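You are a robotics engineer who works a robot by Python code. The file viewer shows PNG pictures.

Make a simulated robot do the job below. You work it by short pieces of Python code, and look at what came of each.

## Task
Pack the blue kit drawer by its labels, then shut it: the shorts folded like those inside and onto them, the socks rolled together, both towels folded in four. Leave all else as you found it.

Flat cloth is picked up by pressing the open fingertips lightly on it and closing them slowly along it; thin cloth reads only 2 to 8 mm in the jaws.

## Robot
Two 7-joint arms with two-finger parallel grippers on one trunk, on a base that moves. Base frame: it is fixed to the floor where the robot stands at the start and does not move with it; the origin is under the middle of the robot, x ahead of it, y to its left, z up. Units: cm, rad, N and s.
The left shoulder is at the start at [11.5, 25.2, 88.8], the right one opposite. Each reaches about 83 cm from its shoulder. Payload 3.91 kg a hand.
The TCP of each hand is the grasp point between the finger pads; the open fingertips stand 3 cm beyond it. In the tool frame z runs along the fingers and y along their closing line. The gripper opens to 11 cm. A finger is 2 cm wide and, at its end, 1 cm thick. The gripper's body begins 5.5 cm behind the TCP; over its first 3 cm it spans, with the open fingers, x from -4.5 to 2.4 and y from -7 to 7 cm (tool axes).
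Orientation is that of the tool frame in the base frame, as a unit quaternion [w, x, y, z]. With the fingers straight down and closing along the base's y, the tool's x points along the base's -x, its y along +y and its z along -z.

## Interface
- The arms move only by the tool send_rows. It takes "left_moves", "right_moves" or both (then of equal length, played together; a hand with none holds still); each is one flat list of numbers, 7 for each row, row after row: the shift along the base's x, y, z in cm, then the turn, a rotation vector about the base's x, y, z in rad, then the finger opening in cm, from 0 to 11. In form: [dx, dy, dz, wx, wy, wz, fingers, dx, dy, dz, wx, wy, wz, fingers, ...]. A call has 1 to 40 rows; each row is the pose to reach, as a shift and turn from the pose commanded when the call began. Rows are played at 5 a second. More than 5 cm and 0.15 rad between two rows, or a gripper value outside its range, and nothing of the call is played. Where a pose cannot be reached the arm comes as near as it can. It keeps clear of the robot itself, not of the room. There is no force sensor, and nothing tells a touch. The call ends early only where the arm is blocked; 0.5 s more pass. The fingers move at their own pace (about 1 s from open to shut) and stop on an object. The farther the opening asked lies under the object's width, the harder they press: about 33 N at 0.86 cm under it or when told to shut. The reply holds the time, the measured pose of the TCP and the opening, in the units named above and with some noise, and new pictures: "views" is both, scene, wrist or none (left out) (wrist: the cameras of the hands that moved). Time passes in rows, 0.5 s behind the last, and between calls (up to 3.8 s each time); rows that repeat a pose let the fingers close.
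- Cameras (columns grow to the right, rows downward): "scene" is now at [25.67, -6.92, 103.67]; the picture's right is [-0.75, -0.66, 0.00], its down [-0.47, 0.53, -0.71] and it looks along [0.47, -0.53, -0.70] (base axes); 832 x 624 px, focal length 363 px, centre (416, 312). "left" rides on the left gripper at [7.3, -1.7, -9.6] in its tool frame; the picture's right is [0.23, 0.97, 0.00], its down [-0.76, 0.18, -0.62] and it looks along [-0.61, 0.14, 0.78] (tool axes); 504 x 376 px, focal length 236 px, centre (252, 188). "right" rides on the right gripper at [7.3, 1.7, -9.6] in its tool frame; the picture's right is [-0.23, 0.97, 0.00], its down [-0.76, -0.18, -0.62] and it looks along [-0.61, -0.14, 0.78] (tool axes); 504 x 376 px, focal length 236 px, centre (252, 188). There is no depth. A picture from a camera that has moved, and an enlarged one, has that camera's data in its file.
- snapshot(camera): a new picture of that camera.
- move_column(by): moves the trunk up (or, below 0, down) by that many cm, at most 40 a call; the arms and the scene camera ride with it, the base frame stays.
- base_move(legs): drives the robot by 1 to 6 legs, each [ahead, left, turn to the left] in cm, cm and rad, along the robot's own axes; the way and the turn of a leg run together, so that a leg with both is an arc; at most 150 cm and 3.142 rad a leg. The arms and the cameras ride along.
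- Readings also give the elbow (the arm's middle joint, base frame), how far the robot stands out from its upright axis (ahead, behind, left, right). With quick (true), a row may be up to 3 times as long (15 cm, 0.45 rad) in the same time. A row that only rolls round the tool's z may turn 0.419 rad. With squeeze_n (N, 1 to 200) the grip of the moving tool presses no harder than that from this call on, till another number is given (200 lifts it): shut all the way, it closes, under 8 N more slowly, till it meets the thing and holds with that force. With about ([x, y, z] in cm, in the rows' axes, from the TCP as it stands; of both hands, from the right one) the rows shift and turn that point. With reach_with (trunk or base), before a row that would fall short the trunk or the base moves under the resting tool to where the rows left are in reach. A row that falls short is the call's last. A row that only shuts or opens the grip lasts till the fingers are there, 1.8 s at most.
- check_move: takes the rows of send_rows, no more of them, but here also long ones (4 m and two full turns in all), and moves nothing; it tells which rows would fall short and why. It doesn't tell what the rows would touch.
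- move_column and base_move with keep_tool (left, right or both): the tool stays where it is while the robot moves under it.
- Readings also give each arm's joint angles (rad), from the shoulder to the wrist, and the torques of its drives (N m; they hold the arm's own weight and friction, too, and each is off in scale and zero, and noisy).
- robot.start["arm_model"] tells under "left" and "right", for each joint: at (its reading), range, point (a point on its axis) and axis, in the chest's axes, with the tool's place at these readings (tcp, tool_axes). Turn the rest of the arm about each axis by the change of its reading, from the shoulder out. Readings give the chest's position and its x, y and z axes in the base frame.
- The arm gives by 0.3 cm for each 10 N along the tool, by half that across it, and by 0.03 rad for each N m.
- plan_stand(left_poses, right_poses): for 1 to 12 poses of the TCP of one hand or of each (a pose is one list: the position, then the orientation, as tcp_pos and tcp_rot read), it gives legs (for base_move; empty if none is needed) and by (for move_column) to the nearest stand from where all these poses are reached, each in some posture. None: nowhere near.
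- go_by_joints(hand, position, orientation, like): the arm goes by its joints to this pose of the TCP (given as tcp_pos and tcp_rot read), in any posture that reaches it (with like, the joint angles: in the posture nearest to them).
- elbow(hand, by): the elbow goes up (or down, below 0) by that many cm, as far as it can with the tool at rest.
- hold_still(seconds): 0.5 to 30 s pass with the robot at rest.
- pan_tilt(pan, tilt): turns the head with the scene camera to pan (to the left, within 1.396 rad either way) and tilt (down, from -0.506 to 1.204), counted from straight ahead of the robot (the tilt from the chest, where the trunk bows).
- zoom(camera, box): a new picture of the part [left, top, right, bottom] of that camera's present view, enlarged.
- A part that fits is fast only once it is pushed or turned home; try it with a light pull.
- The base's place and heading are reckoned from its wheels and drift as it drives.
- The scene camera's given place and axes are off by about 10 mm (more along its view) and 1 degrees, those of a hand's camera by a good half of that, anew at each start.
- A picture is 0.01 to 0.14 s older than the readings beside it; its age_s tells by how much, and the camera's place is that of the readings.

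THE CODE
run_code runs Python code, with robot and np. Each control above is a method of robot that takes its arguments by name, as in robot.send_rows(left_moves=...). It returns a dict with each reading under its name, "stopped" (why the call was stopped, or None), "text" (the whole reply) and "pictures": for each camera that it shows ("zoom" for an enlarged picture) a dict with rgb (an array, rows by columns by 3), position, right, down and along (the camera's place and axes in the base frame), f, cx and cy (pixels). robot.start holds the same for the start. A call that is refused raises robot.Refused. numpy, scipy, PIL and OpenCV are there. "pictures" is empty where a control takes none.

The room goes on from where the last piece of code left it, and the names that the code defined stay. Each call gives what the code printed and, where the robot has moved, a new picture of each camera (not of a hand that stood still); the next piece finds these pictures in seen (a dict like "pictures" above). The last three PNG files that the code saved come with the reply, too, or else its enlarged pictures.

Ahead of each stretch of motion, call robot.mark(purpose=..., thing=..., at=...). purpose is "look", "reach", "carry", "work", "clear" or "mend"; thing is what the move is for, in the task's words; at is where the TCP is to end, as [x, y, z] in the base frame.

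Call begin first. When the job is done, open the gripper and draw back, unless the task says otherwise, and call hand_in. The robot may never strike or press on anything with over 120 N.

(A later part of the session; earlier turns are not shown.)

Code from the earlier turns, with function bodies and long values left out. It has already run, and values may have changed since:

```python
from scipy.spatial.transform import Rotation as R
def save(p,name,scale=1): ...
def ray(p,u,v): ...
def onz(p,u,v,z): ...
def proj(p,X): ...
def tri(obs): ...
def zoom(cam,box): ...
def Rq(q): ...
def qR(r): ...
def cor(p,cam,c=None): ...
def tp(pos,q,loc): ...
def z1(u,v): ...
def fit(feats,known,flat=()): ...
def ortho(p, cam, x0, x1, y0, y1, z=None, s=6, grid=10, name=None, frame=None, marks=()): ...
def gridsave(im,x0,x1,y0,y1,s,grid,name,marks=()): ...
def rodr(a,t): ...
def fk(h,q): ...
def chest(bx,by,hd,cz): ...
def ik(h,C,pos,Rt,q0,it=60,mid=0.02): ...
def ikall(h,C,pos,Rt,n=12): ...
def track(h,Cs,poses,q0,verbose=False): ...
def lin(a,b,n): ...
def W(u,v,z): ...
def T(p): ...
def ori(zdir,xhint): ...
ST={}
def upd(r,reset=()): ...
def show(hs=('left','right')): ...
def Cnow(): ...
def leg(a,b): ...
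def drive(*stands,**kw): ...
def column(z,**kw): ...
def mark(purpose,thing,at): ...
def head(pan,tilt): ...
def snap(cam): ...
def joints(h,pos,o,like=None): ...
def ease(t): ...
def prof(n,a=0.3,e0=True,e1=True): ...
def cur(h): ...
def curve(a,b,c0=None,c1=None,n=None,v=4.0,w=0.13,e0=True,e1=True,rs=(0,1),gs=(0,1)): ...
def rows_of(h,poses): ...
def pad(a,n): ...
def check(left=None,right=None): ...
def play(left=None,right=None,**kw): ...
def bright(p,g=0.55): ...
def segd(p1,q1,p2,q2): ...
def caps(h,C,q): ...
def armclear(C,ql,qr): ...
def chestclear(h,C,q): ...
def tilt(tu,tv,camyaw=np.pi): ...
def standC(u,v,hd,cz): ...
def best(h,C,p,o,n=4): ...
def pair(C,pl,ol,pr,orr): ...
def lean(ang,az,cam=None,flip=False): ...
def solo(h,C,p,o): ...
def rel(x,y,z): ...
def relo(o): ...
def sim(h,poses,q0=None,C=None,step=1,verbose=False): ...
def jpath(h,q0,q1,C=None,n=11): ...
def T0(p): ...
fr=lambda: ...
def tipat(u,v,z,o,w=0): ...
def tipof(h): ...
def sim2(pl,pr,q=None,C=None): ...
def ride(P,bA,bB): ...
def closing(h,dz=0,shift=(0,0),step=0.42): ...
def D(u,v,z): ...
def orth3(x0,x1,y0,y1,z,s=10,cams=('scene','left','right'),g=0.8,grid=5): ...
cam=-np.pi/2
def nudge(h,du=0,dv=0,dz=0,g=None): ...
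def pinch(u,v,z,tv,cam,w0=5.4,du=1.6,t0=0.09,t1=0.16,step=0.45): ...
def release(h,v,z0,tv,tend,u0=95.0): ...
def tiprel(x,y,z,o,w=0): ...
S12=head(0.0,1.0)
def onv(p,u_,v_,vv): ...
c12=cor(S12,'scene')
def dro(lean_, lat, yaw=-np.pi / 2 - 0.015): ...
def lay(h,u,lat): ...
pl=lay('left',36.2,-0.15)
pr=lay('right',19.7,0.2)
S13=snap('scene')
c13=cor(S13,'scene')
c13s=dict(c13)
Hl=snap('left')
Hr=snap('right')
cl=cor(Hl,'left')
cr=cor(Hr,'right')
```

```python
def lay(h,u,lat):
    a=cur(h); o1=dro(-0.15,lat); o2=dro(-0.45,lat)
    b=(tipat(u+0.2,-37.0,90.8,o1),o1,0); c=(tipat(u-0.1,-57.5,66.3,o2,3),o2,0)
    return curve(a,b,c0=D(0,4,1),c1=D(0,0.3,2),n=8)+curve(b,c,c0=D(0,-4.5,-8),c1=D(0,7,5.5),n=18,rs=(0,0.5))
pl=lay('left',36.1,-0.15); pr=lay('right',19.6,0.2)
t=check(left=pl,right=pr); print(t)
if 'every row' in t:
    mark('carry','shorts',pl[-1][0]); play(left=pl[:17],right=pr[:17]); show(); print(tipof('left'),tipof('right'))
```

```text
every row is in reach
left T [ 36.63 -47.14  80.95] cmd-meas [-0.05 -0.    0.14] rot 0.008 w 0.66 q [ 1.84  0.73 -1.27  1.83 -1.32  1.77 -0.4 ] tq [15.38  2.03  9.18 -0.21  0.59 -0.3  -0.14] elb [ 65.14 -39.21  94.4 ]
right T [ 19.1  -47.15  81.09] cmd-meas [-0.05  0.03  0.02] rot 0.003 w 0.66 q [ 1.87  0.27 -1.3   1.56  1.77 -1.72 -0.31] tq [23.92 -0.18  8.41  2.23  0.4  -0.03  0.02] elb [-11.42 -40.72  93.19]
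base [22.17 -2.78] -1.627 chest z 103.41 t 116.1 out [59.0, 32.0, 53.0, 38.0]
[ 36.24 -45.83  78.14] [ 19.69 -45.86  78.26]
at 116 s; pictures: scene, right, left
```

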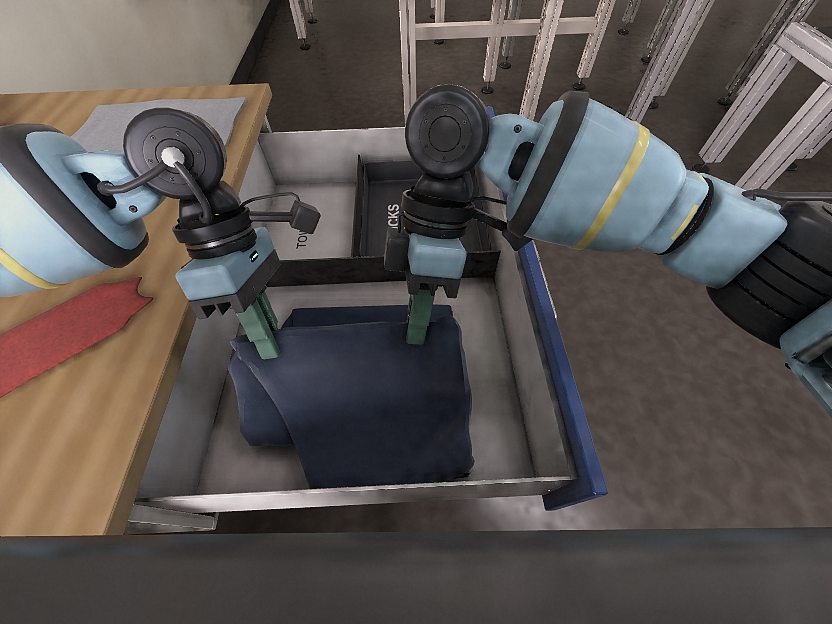

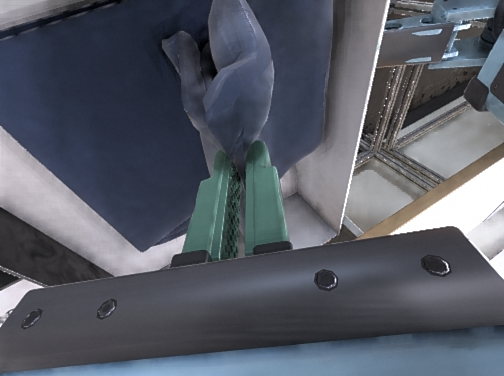

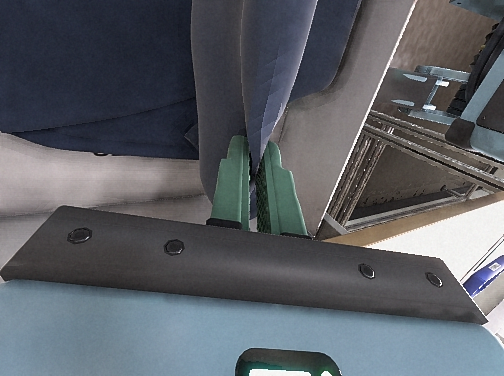

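```python
Z1=zoom('right',[110,0,330,165]); save(bright(Z1,0.5),'z1.png',1.8); Z2=zoom('left',[120,40,340,205]); save(bright(Z2,0.5),'z2.png',1.8); save(bright(zoom('scene',[210,290,490,500]),0.45),'z3.png',1.2)
cr=cor(snap('right'),'right'); cl=cor(snap('left'),'left'); print(T(onz(cr,163,42,65)),T(onz(cr,185,32,65)),T(onz(cl,184,137,65)))
```

```text
[ 16.07 -45.79  65.  ] [ 15.99 -43.75  65.  ] [ 40.17 -46.39  65.  ]
at 116 s; pictures: z1.png, z2.png, z3.png
```

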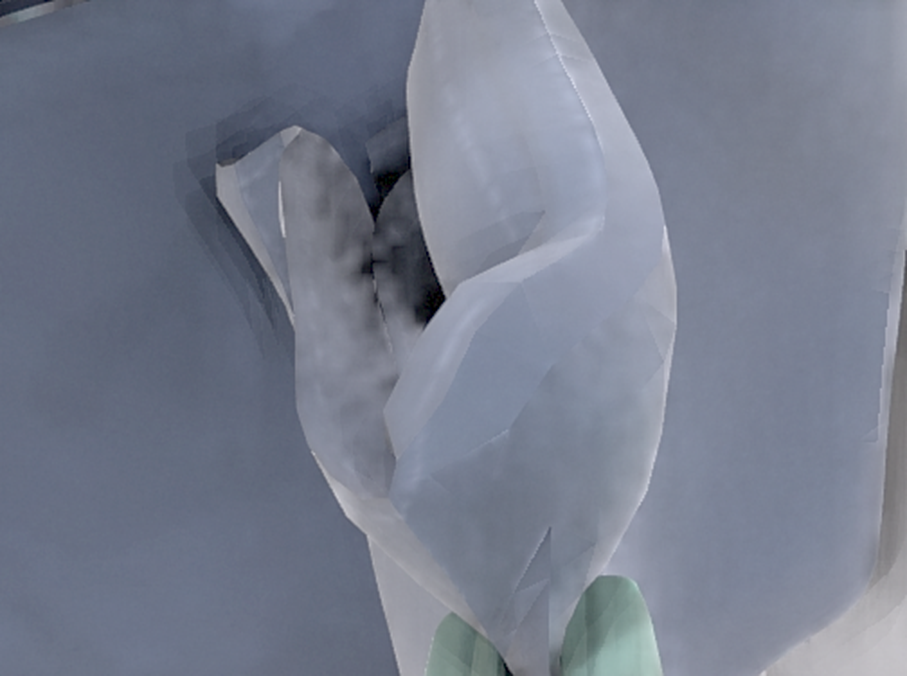

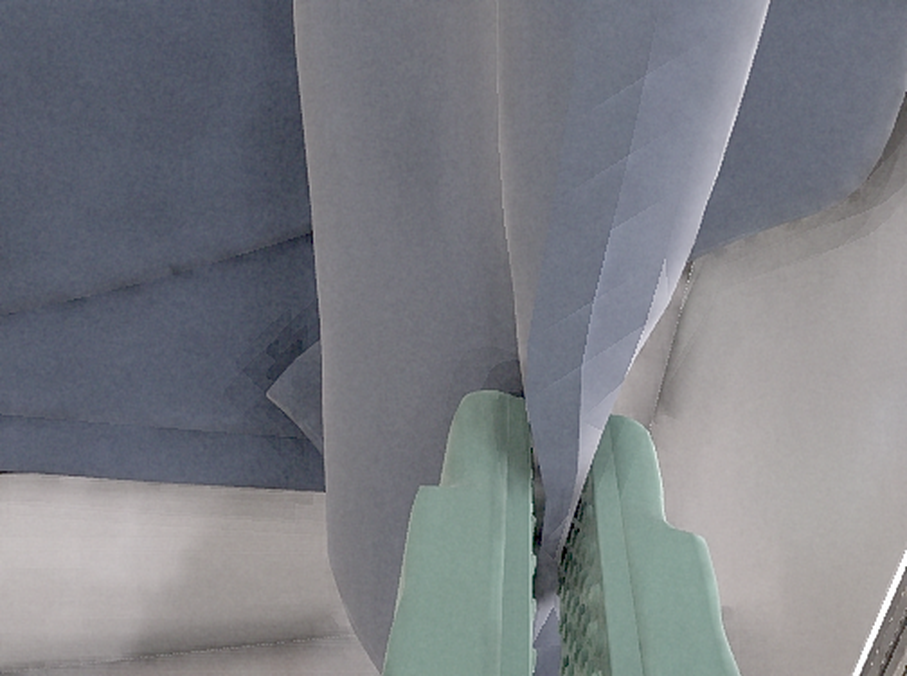

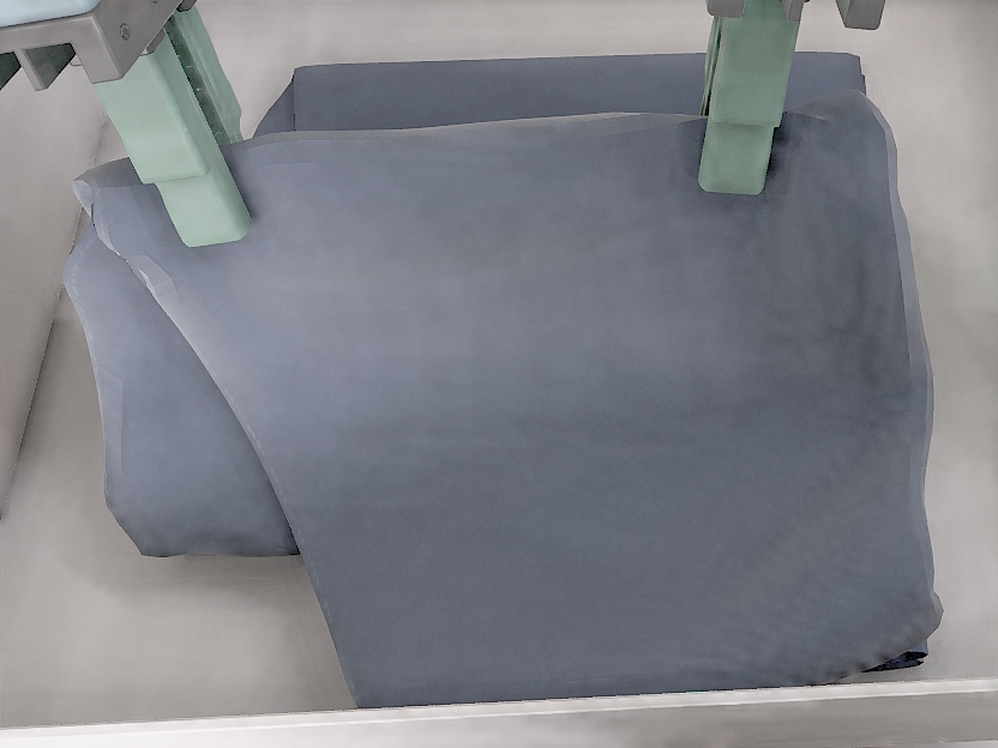

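```python
def relay(h,u,lat):
    a=cur(h); o2=dro(-0.5,lat)
    b=(tipat(u,-39.5,82.8,o2),o2,0); c=(tipat(u,-52.0,77.0,o2),o2,0)
    return curve(a,b,c0=D(0,1,3),c1=D(0,-2,0.3),n=7)+curve(b,c,c0=D(0,-4,-1.2),c1=D(0,3.5,2.3),n=10)
pl=relay('left',36.1,-0.15); pr=relay('right',19.6,0.2)
t=check(left=pl,right=pr); print(t)
if 'every row' in t:
    mark('mend','shorts',pl[-1][0]); play(left=pl,right=pr); show(); print(tipof('left'),tipof('right'))
    Z1=zoom('right',[110,0,370,195]); save(bright(Z1,0.5),'z1.png',1.8); Z2=zoom('left',[140,20,400,215]); save(bright(Z2,0.5),'z2.png',1.8); save(bright(zoom('scene',[210,270,510,500]),0.45),'z3.png',1.2)
```

```text
every row is in reach
left T [ 36.49 -53.49  79.84] cmd-meas [0.01 0.05 0.14] rot 0.005 w 0.66 q [ 1.92  0.61 -1.35  1.5  -1.29  1.8  -0.6 ] tq [17.48  1.68  8.84  0.26  0.61 -0.21 -0.12] elb [ 61.63 -41.62  95.39]
right T [ 19.02 -53.52  80.  ] cmd-meas [-0.02  0.1   0.  ] rot 0.006 w 0.66 q [ 1.92  0.15 -1.32  1.18  1.79 -1.78 -0.55] tq [26.2  -1.36  7.76  2.07  0.44 -0.19 -0.05] elb [ -7.51 -41.83  94.39]
base [22.17 -2.78] -1.627 chest z 103.25 t 120.2 out [66.0, 32.0, 49.0, 34.0]
[ 36.09 -52.04  77.1 ] [ 19.6  -52.11  77.24]
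at 120 s; pictures: scene, right, left, z1.png, z2.png, z3.png
```

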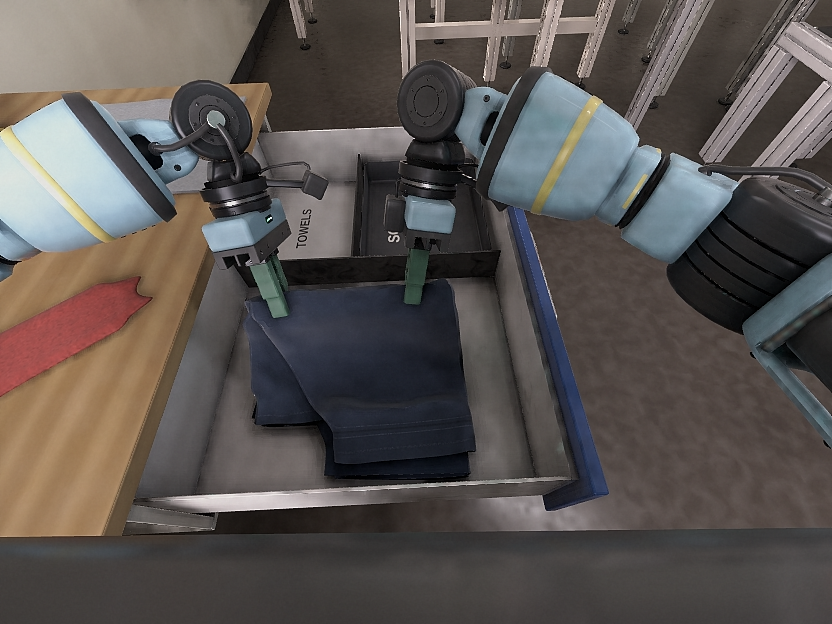

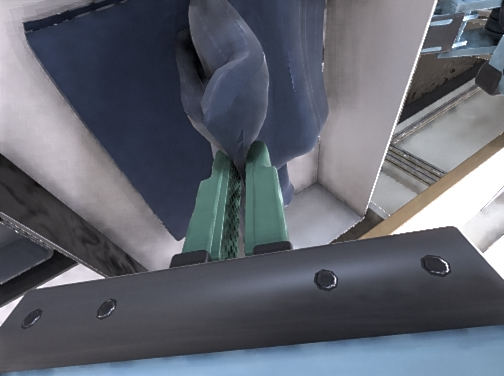

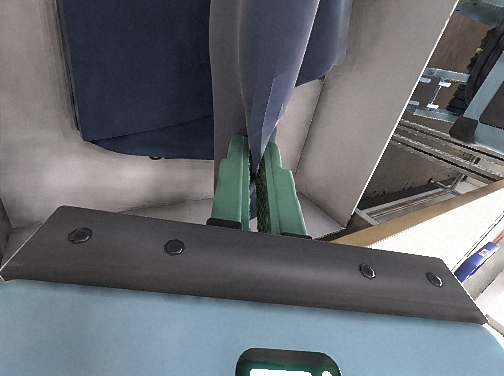

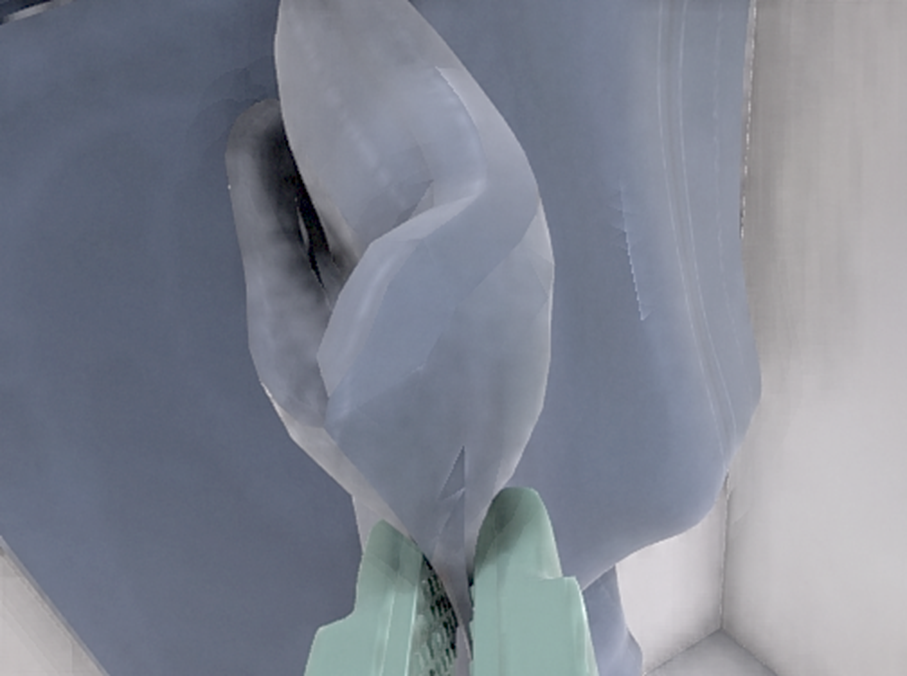

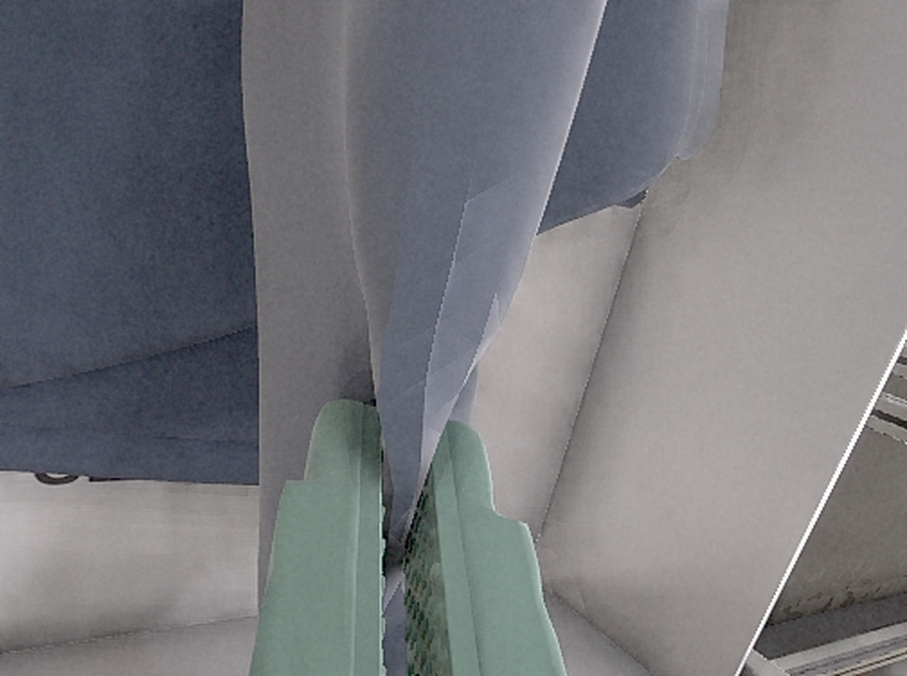

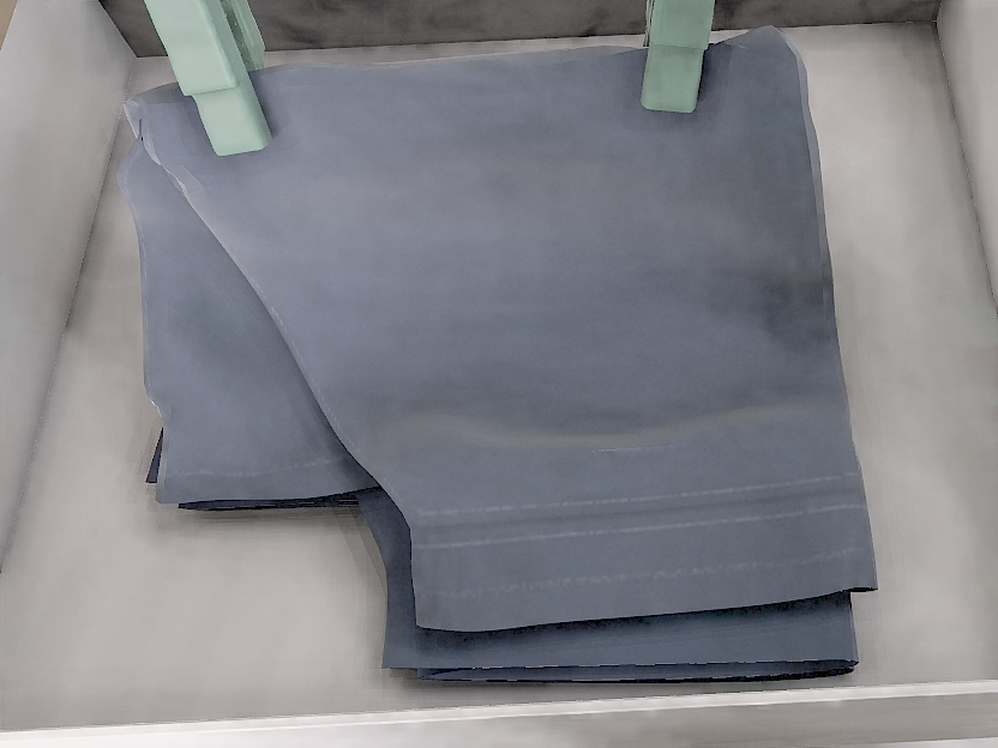

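```python
def fin(h,u,lat):
    a=cur(h); o2=dro(-0.5,lat); c=(tipat(u,-58.6,66.0,o2,3),o2,0)
    return curve(a,c,c0=D(0,-3.5,-2.5),c1=D(0,0.8,4.5),n=9)
pl=fin('left',36.1,-0.15); pr=fin('right',19.6,0.2)
t=check(left=pl,right=pr); print(t); qa=sim('left',pl)
print([ (T(a_).round(1),T(b_).round(1)) for a_,b_,r_ in caps('left',Cnow(),qa[-1])[:3]])
if 'every row' in t:
    mark('carry','shorts',pl[-1][0]); play(left=pl,right=pr); show(); print(tipof('left'),tipof('right'))
    save(bright(zoom('scene',[210,270,510,500]),0.45),'z3.png',1.2)
```

```text
right hand would fall short: row 9 (row 9: the arm is stretched; short by 0.4 cm and 0.0 rad; the last pose is in reach with the trunk moved by -15.0 cm; with reach_with the robot looks for a place from which the rows are in reach)
left err 0.00 margin 0.34 chest 20.6 end [ 1.99  0.39 -1.77  0.98 -1.15  1.58 -0.99]
[(array([ 46.7, -12.5, 102.1]), array([ 54.8, -44.3,  95.7])), (array([ 54.8, -44.3,  95.7]), array([ 39.1, -69.2,  86.2])), (array([ 39.1, -69.2,  86.2]), array([ 37.7, -64.4,  77.5]))]
at 120 s; pictures: scene
```

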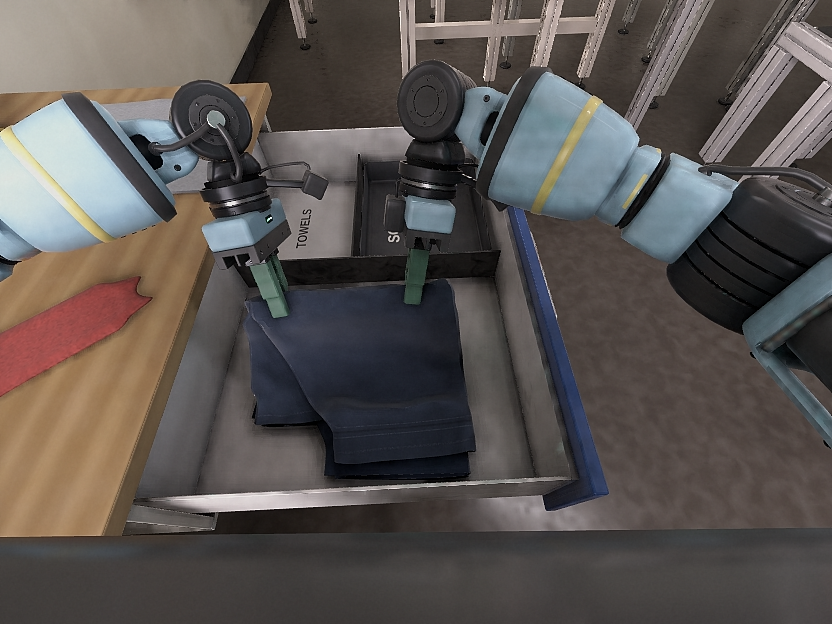

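```python
o2=dro(-0.38,0.26); pr=curve(cur('right'),(tipat(19.6,-58.4,66.2,o2,3),o2,0),c0=D(0,-3.5,-2.5),c1=D(0,0.8,4.5),n=9)
t=check(left=pl,right=pr); print(t)
if 'every row' in t:
    mark('carry','shorts',pl[-1][0]); play(left=pl,right=pr); show(); print(tipof('left'),tipof('right'))
    save(bright(zoom('scene',[210,270,510,500]),0.45),'z3.png',1.2)
```

```text
every row is in reach
left T [ 36.51 -60.11  69.71] cmd-meas [-0.    0.07 -0.01] rot 0.002 w 0.66 q [ 1.83  0.39 -1.42  0.97 -1.43  1.74 -0.95] tq [17.79  1.12  5.71  0.87  0.52 -0.03 -0.28] elb [ 54.77 -43.28  91.9 ]
right T [ 18.89 -59.53  70.09] cmd-meas [-0.06  0.04 -0.22] rot 0.005 w 0.7 q [ 1.83  0.02 -1.35  0.78  1.62 -1.6  -0.89] tq [23.08 -2.15  4.3   1.78 -0.04 -0.06 -0.11] elb [ -3.04 -41.18  91.4 ]
base [22.17 -2.78] -1.627 chest z 103.26 t 122.7 out [72.0, 32.0, 42.0, 31.0]
[ 36.1  -58.67  66.97] [ 19.65 -58.44  67.16]
at 123 s; pictures: scene, right, left, z3.png
```

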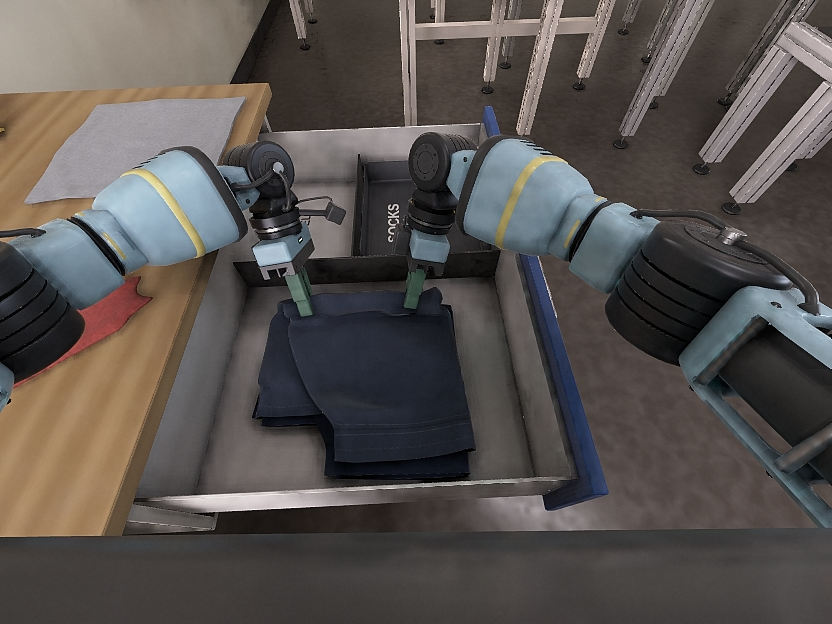

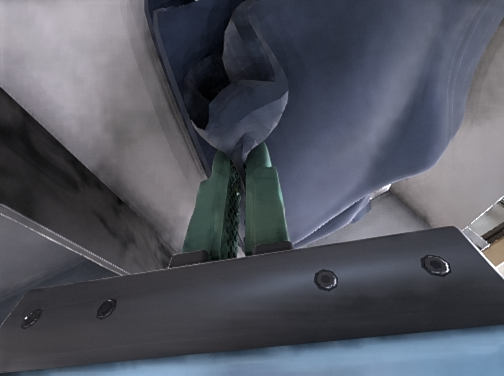

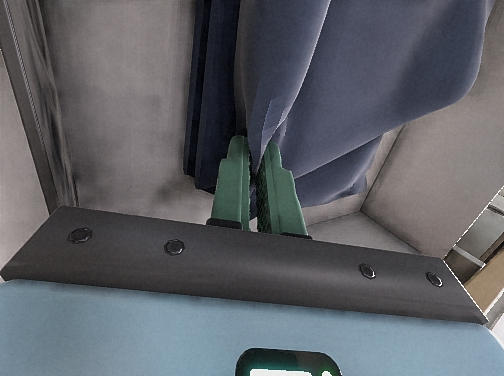

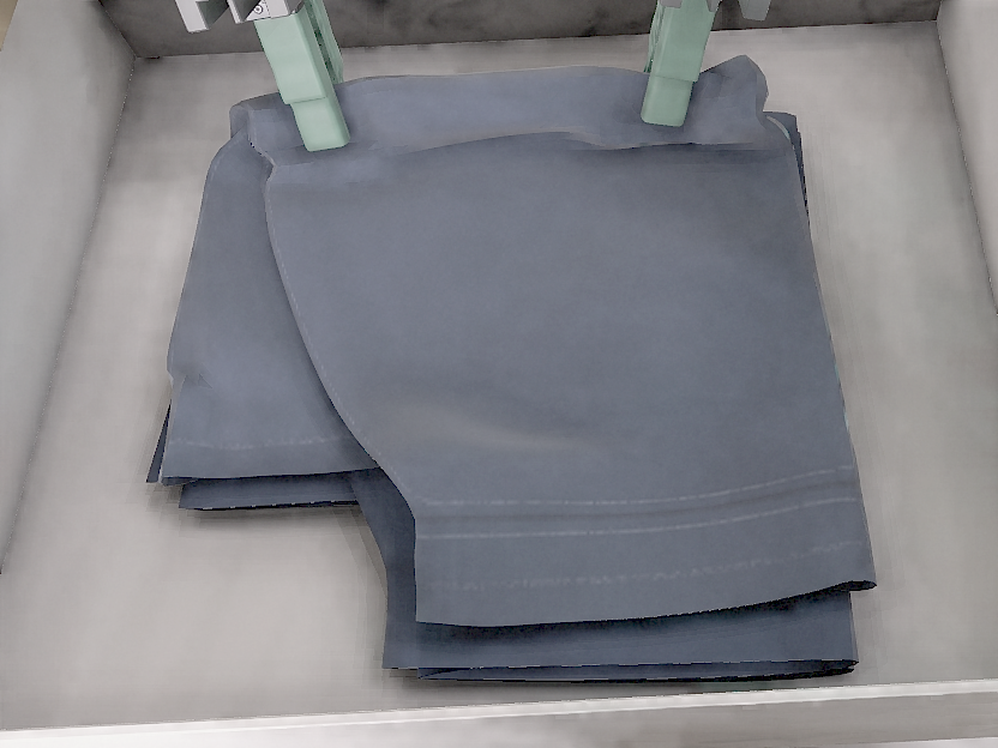

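```python
def rel2(h,u,lat,l0,tend):
    a=cur(h); o1=dro(l0+0.12,lat); o2=dro(-0.05,lat)
    b=(tipat(u,-60.2,66.5,o1,3.6),o1,3.6); c=(tipat(u,-63.3,68.0,o2,3.6),o2,3.6); d=(tipat(u,-63.5,76,o2,3.6),o2,4)
    return curve(a,b,n=3,e0=False,e1=False)+curve(b,c,n=4,e0=False,e1=False)+curve(c,d,c0=D(0,-1,3),n=3,e0=False,e1=False)+curve(d,tend,c0=D(0,0,12),n=17,e0=False,rs=(0.1,1))
oLr=relo(tilt(0.1,-0.1,np.pi+0.65)); oRr=relo(tilt(0.0,0.0,np.pi))
pl=rel2('left',36.1,-0.15,-0.5,(rel(50,22,95),oLr,4.2)); pr=rel2('right',19.6,0.26,-0.38,(rel(46,-18,95),oRr,4.2))
sim2(pl,pr); t=check(left=pl,right=pr); print(t)
if 'every row' in t:
    mark('clear','shorts',pl[-1][0]); play(left=pl,right=pr); show()
    save(bright(zoom('scene',[210,270,510,500]),0.45),'z3.png',1.2)
    V=orth3(0,55,-72,-25,66,s=16,g=0.5,cams=('scene',))
```

```text
left err 0.00 margin 0.37 chest 17.4 end [ 2.41  0.89 -1.51  1.93 -1.38  1.61 -1.43]
right err 0.00 margin 0.33 chest 13.0 end [ 2.48  0.75 -1.57  1.97  1.86 -1.67  1.24]
  arms clear 6.3 rows 27
every row is in reach
left T [ 41.33 -53.96  94.87] cmd-meas [-0.01  0.02  0.13] rot 0.007 w 4.1 q [ 2.19  0.86 -1.24  1.93 -1.48  1.75 -1.41] tq [14.38 -0.55  8.73 -2.09  0.08 -0.48 -0.13] elb [ 68.68 -37.68 103.59]
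right T [  1.65 -47.74  94.92] cmd-meas [-0.04  0.04  0.08] rot 0.006 w 4.11 q [ 2.35  0.74 -1.41  1.97  1.8  -1.77  1.27] tq [19.33 -1.21  8.34 -0.46  0.14 -0.09 -0.1 ] elb [-25.35 -34.37 107.11]
base [22.17 -2.78] -1.627 chest z 103.28 t 128.6 out [55.0, 32.0, 56.0, 52.0]
at 129 s; pictures: scene, right, left, z3.png, o1.png
```

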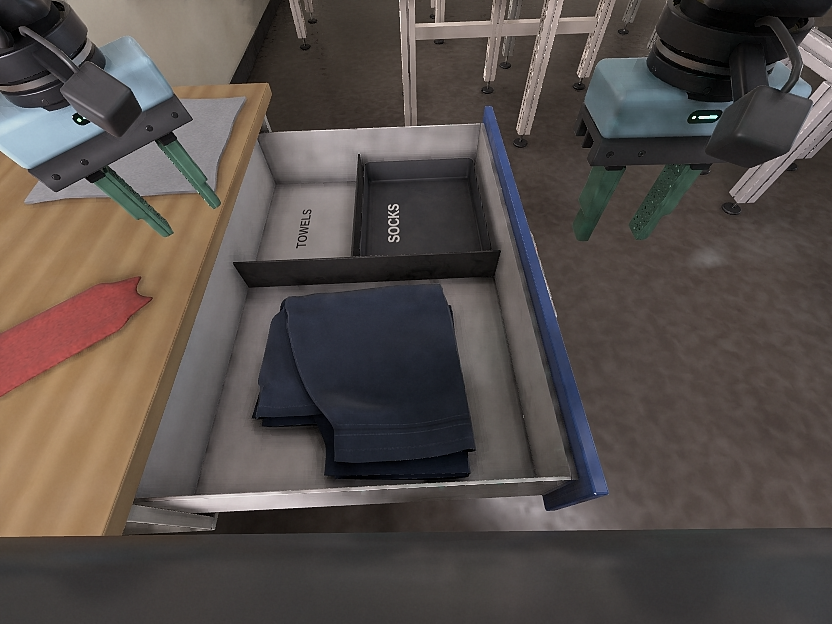

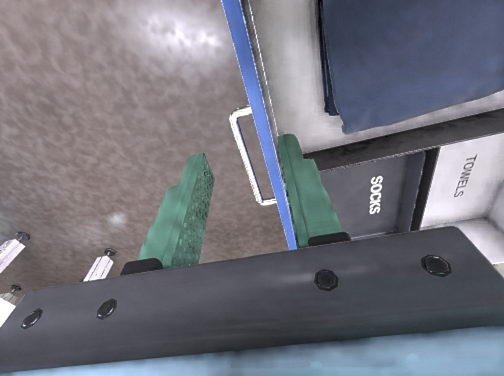

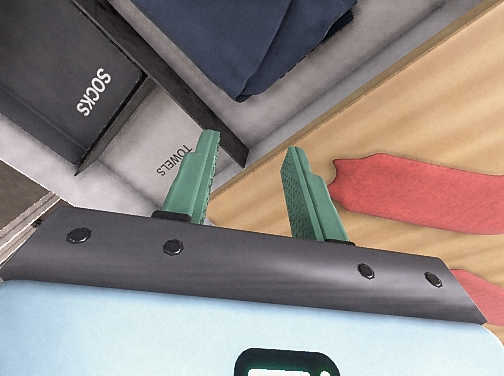

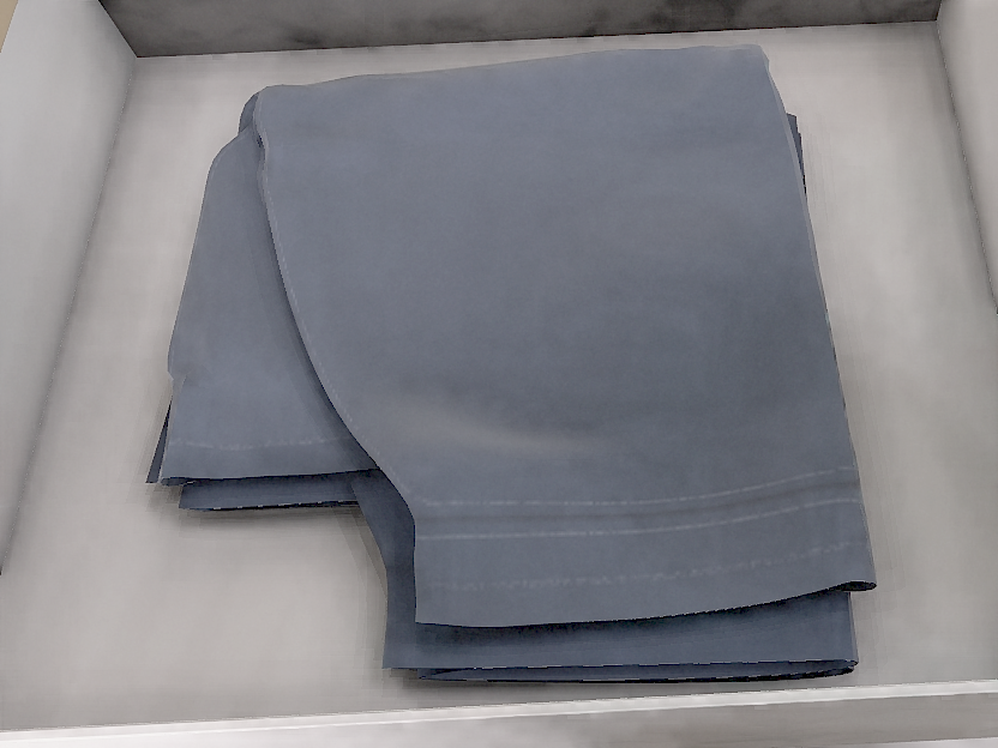

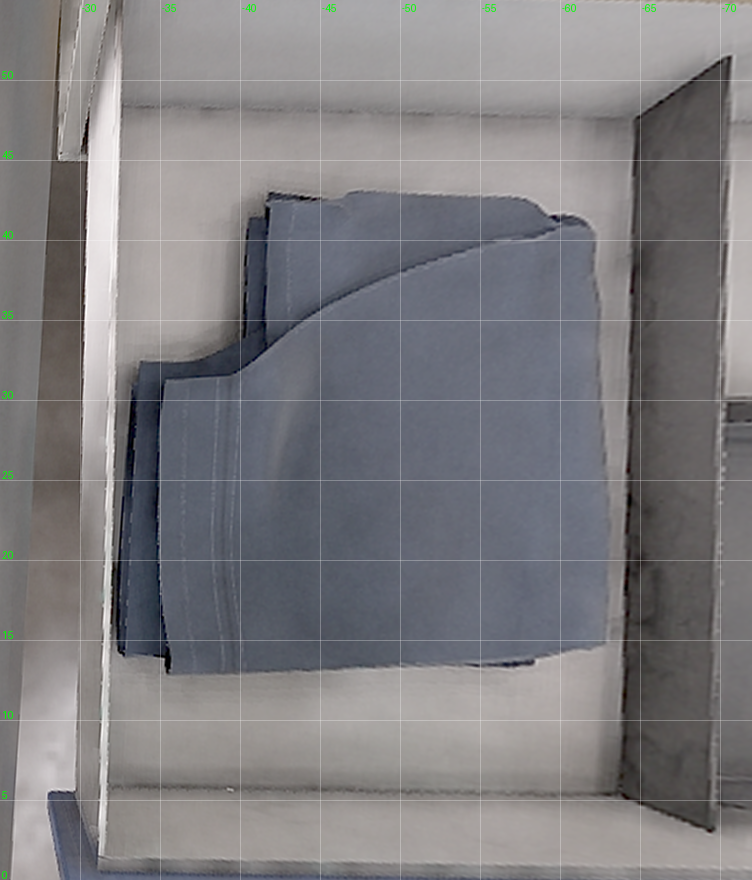

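```python
S14=V['scene']; c14=cor(S14,'scene')
for n,uv in dict(towFL=(258,248),towFR=(276,182),towNR=(356,182),trayFR=(366,163),trayNR=(473,158),floorL=(249,287),floorN=(494,278)).items(): print(n,T(onz(c14,*uv,61)),T(onz(c14,*uv,65)))
print('table edge',T(onz(c14,269,84,80)),T(onz(c14,105,535,80)))
mark('reach','socks',W(100,-27,83))
column(114); drive((39,-9,-0.75)); show()
S15=head(0.0,0.95)
V=orth3(45,120,-70,-10,80.3,s=13)
```

```text
towFL [ 50.29 -78.69  61.  ] [ 48.11 -74.8   65.  ]
towFR [ 49.62 -99.57  61.  ] [ 47.49 -94.15  65.  ]
towNR [ 30.75 -97.91  61.  ] [ 30.   -92.61  65.  ]
trayFR [  28.48 -104.93   61.  ] [ 27.89 -99.12  65.  ]
trayNR [   2.19 -104.56   61.  ] [  3.52 -98.77  65.  ]
floorL [ 50.3  -68.73  61.  ] [ 48.12 -65.57  65.  ]
floorN [  3.81 -67.23  61.  ] [  5.02 -64.18  65.  ]
table edge [  45.29 -104.69   80.  ] [ 47.38 -27.98  80.  ]
STOPPED: stopped in leg 1: the robot was blocked (the scanner: something stands in the base's way); the commanded pose is now the measured one
left T [ 83.8  -33.67 105.61] cmd-meas [0. 0. 0.] rot 0.0 w 4.1 q [ 1.9   0.76 -0.99  1.85 -1.59  1.92 -1.45] tq [15.6   1.19  8.56 -1.12  0.17 -0.48 -0.21] elb [ 91.51  -4.72 110.1 ]
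right T [ 50.2  -55.67 105.65] cmd-meas [0. 0. 0.] rot 0.0 w 4.11 q [ 1.97  0.65 -1.08  1.9   1.65 -2.01  1.25] tq [21.1   0.46  7.88  0.48  0.06 -0.02 -0.05] elb [ 23.21 -62.56 111.5 ]
base [35.07 -8.74] -0.899 chest z 113.45 t 137.2 out [55.0, 30.0, 54.0, 50.0]
at 138 s; pictures: scene, right, left, o1.png, o2.png, o3.png
```

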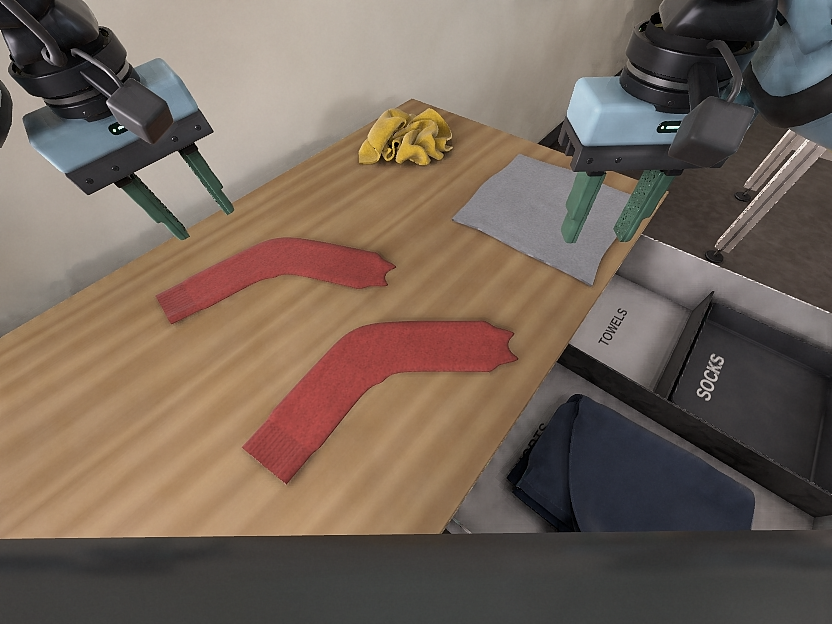

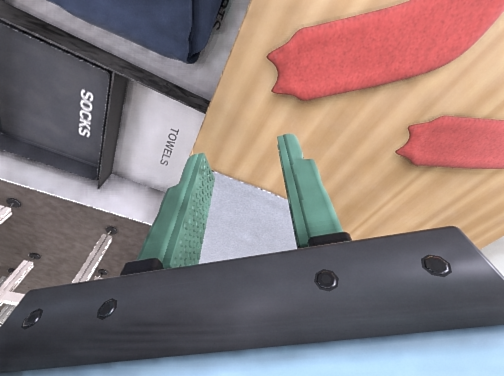

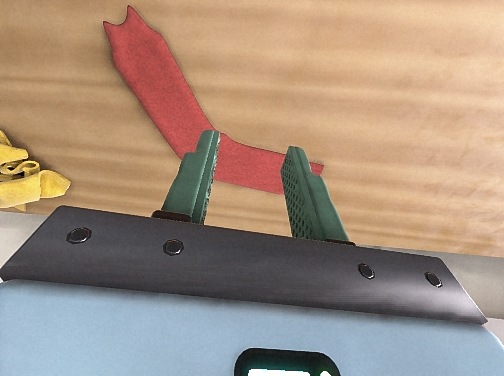

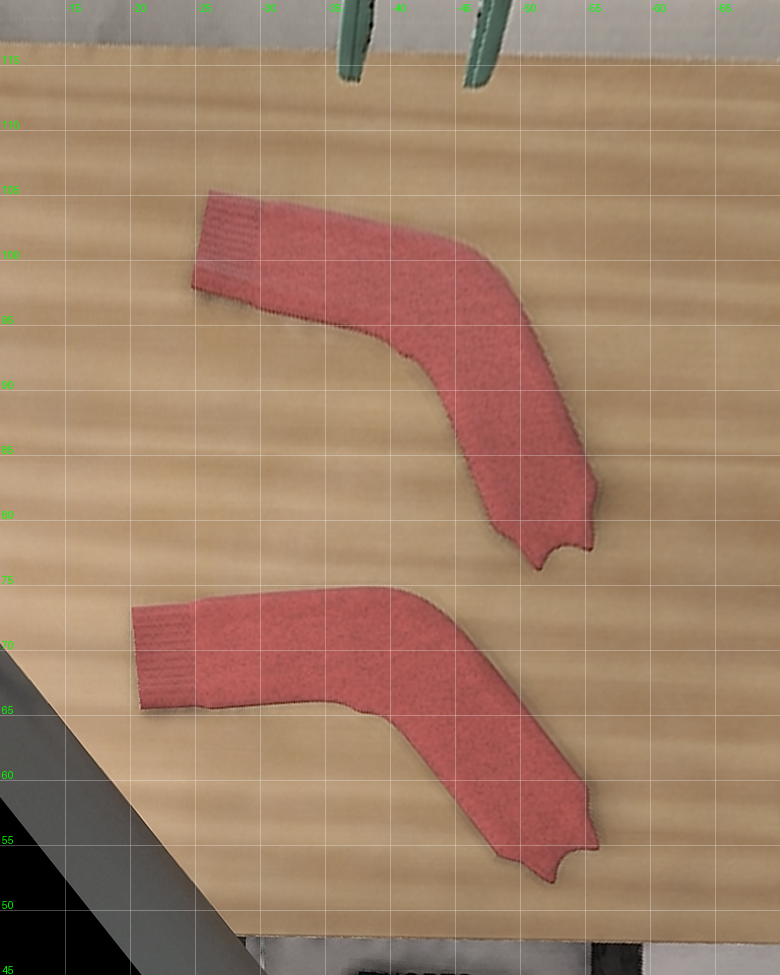

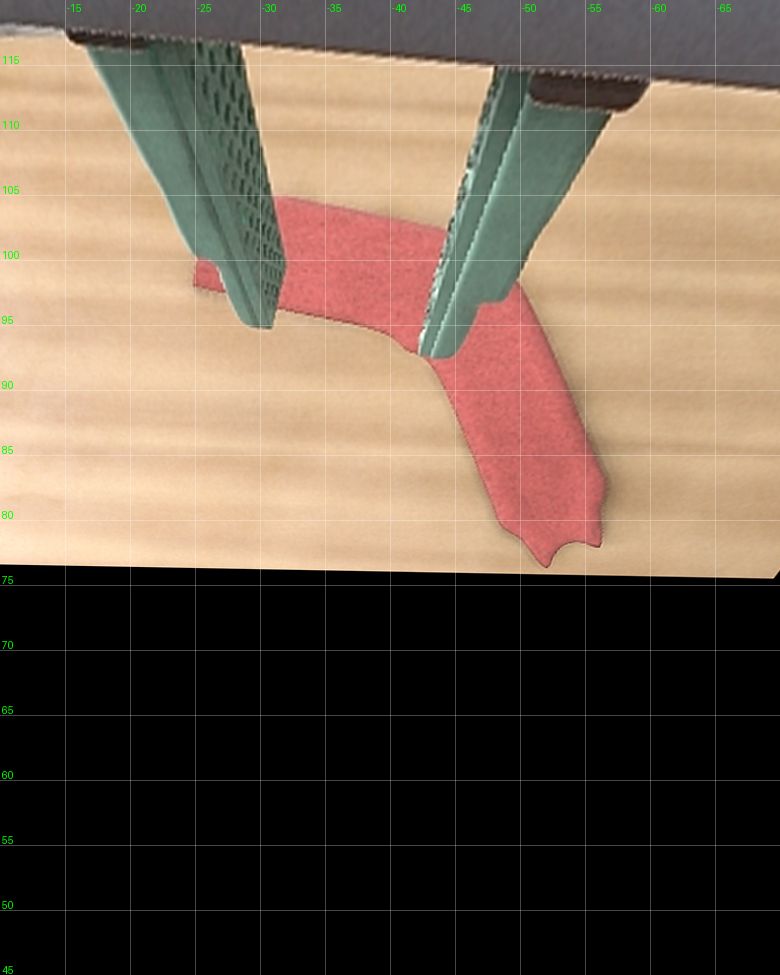

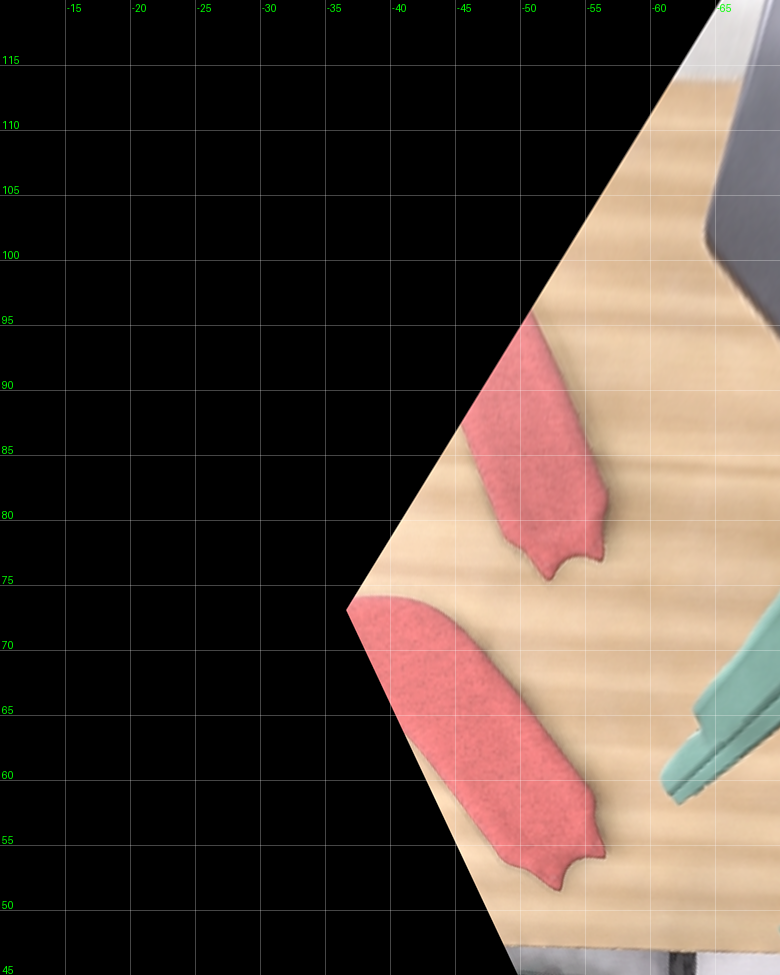

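```python
def po(az,li,side,camsign):
    """closing along azimuth az (outer->inner finger); li: lean of the fingers toward az; side: lean toward az+90; camera toward az+90*camsign"""
    return R.from_euler('z',az)*tilt(li,side,camsign*np.pi/2)
def dv(az,d=1): return np.array([np.cos(az),np.sin(az)])*d
def pinch2(c,z,az,side,cs,w0,shift=0.35,t0=0.06,t1=0.12,step=0.45):
    n=max(2,int(w0/step)); out=[]
    for i in range(1,n+1):
        f=i/n; w=w0*(1-f); o=po(az,t0+(t1-t0)*f,side,cs); p=np.array(c)+dv(az,shift*w0*f)
        out.append((tipat(p[0],p[1],z,o,max(w,0.8)),o,w))
    return out+[out[-1]]
def pose(c,z,az,li,side,cs,w,g=None):
    o=po(az,li,side,cs); return (tipat(c[0],c[1],z,o,w),o,w if g is None else g)
def both(al,ar,kl={},kr={},**k):
    n=max(len(curve(cur('left'),al,**kl,**k)),len(curve(cur('right'),ar,**kr,**k)))
    return curve(cur('left'),al,n=n,**kl,**k),curve(cur('right'),ar,n=n,**kr,**k)
azc=np.arctan2(-0.98,-0.2); azt=0.40
cB=(101.35,-26.85); tB=(79.4,-52.9)
sl=pose(cB,80.1,azc,0.06,0.1,-1,4.0); sr=pose(tB,79.9,azt,0.06,-0.33,1,4.5)
pl,pr=both(sl,sr,c1=D(0,0,8),rs=(0,.8))
q=sim2(pl,pr); t=check(left=pl,right=pr); print(t)
```

```text
left err 0.00 margin 0.32 chest 19.7 end [ 1.84  1.04 -1.58  1.55 -1.75  1.29 -1.9 ]
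right err 0.00 margin 0.28 chest 15.2 end [ 1.84 -0.12 -1.59  0.96  1.07 -1.33  1.42]
  arms clear 18.0 rows 13
every row is in reach
at 138 s; pictures: scene
```

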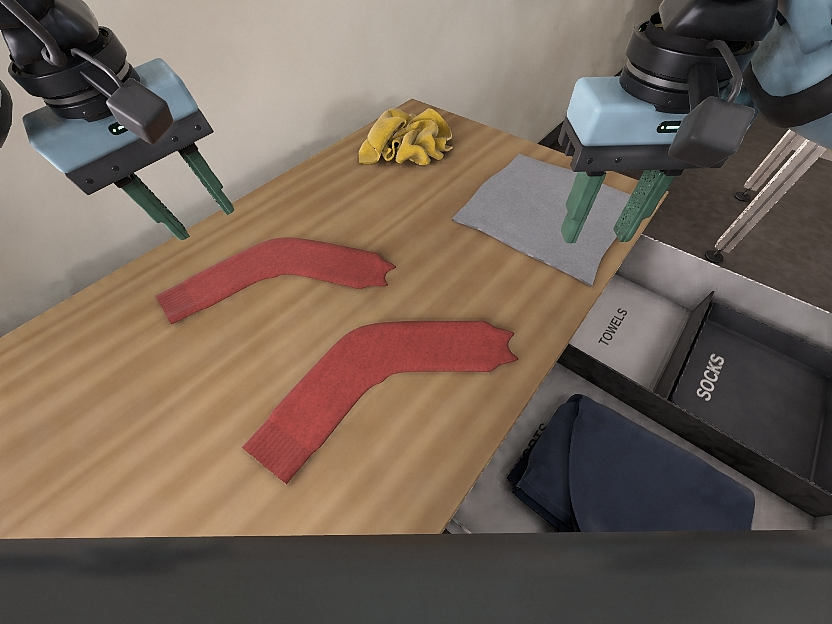

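```python
mark('reach','socks',sl[0]); play(left=pl,right=pr); show(); print(tipof('left'),tipof('right'))
```

```text
left T [101.07 -26.61  83.5 ] cmd-meas [ 0.02  0.   -0.17] rot 0.006 w 4.11 q [ 1.65  1.02 -1.3   1.55 -1.85  1.4  -1.94] tq [12.42  3.45  7.53 -0.17  0.   -0.48 -0.12] elb [ 91.56   4.5  105.4 ]
right T [ 78.84 -52.05  83.26] cmd-meas [ 0.02 -0.02 -0.04] rot 0.006 w 4.42 q [ 1.86 -0.12 -1.63  0.96  1.1  -1.32  1.44] tq [24.53 -1.66  6.66  1.36 -0.21  0.06 -0.01] elb [ 45.1  -50.02 105.9 ]
base [35.07 -8.74] -0.899 chest z 113.42 t 141.3 out [64.0, 30.0, 59.0, 31.0]
[101.31 -26.84  80.42] [ 79.38 -52.88  80.1 ]
at 141 s; pictures: scene, right, left
```

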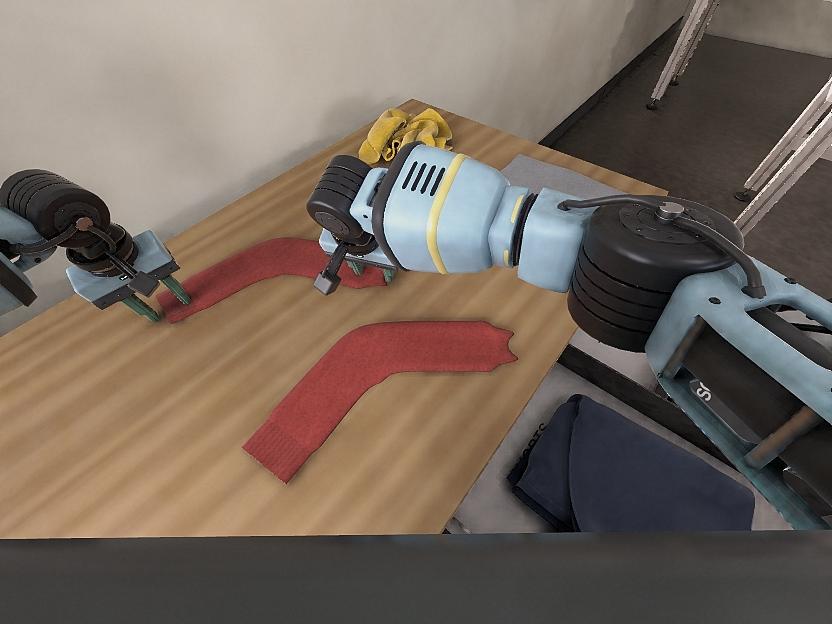

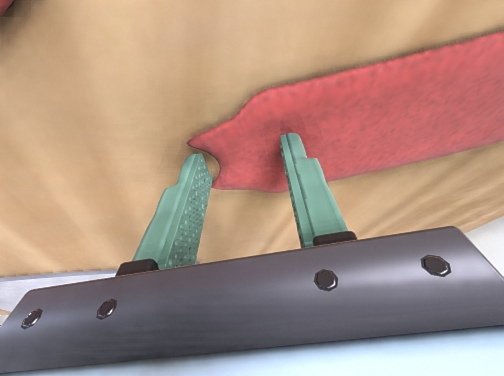

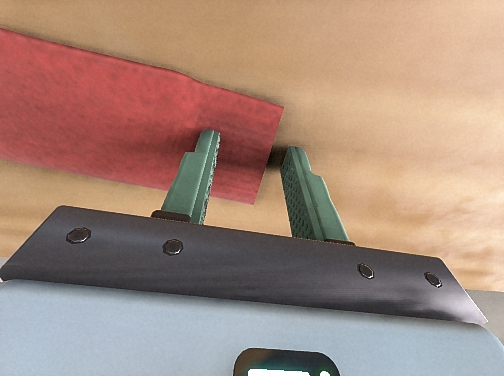

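```python
pl=pinch2(cB,80.1,azc,0.1,-1,4.0); pr=pinch2(tB,79.65,azt,-0.33,1,4.5)
play(left=pl,right=pr); show(); print(tipof('left'),tipof('right'))
def xf(p,ang=np.radians(15.8),a=np.array([101.6,-25.4]),b=np.array([69.4,-20.5])):
    c,s=np.cos(ang),np.sin(ang); d=np.array(p[:2])-a; return b+np.array([c*d[0]-s*d[1],s*d[0]+c*d[1]])
cA=xf(tipof('left')); tA=xf(tipof('right')); print(cA,tA)
azc2=azc+np.radians(15.8); azt2=azt+np.radians(15.8)
if min(ST['left_gripper_width'],ST['right_gripper_width'])>0.15:
    nrm=np.array([0.91,-0.41])
    al=pose(cA+nrm*9,93.5,azc2,0.15,0.1,-1,0); ar=pose(tA+nrm*9,93.5,azt2,0.15,-0.2,1,0)
    pl,pr=both(al,ar,c0=D(-3,1,9),c1=D(7,-2,0),v=3)
    t=check(left=pl,right=pr); print(t)
    if 'every row' in t:
        mark('carry','socks',W(cA[0],cA[1],84)); play(left=pl,right=pr); show()
```

```text
left T [100.8  -27.83  83.49] cmd-meas [ 0.05  0.02 -0.22] rot 0.005 w 0.36 q [ 1.64  1.02 -1.28  1.55 -1.83  1.35 -1.94] tq [12.5   3.87  8.16  0.08  0.34 -0.58 -0.18] elb [ 91.48   4.53 105.1 ]
right T [ 80.06 -51.54  83.16] cmd-meas [ 0.08  0.01 -0.26] rot 0.006 w 0.36 q [ 1.86 -0.14 -1.63  0.93  1.12 -1.25  1.44] tq [22.1  -3.08  5.98  1.15  0.03  0.17 -0.08] elb [ 45.41 -49.65 105.81]
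base [35.07 -8.74] -0.899 chest z 113.36 t 143.6 out [64.0, 30.0, 59.0, 32.0]
[101.02 -28.25  80.43] [ 80.75 -52.3   80.02]
[ 69.61 -23.4 ] [ 56.66 -52.06]
every row is in reach
left T [ 77.49 -26.64  96.64] cmd-meas [-0.01 -0.03 -0.01] rot 0.004 w 0.32 q [ 1.82  0.94 -1.2   2.33 -1.73  1.75 -0.85] tq [11.82  1.14  8.07 -1.23  0.11 -0.35 -0.12] elb [ 92.08   1.14 108.5 ]
right T [ 64.07 -55.57  96.7 ] cmd-meas [ 0.06  0.01 -0.02] rot 0.002 w 0.36 q [ 2.02  0.46 -1.45  1.68  1.41 -1.47  1.22] tq [23.66 -0.56  9.2   0.59  0.01  0.05 -0.07] elb [ 29.55 -61.31 111.78]
base [35.07 -8.74] -0.899 chest z 113.51 t 146.7 out [58.0, 30.0, 58.0, 44.0]
at 147 s; pictures: scene, right, left
```

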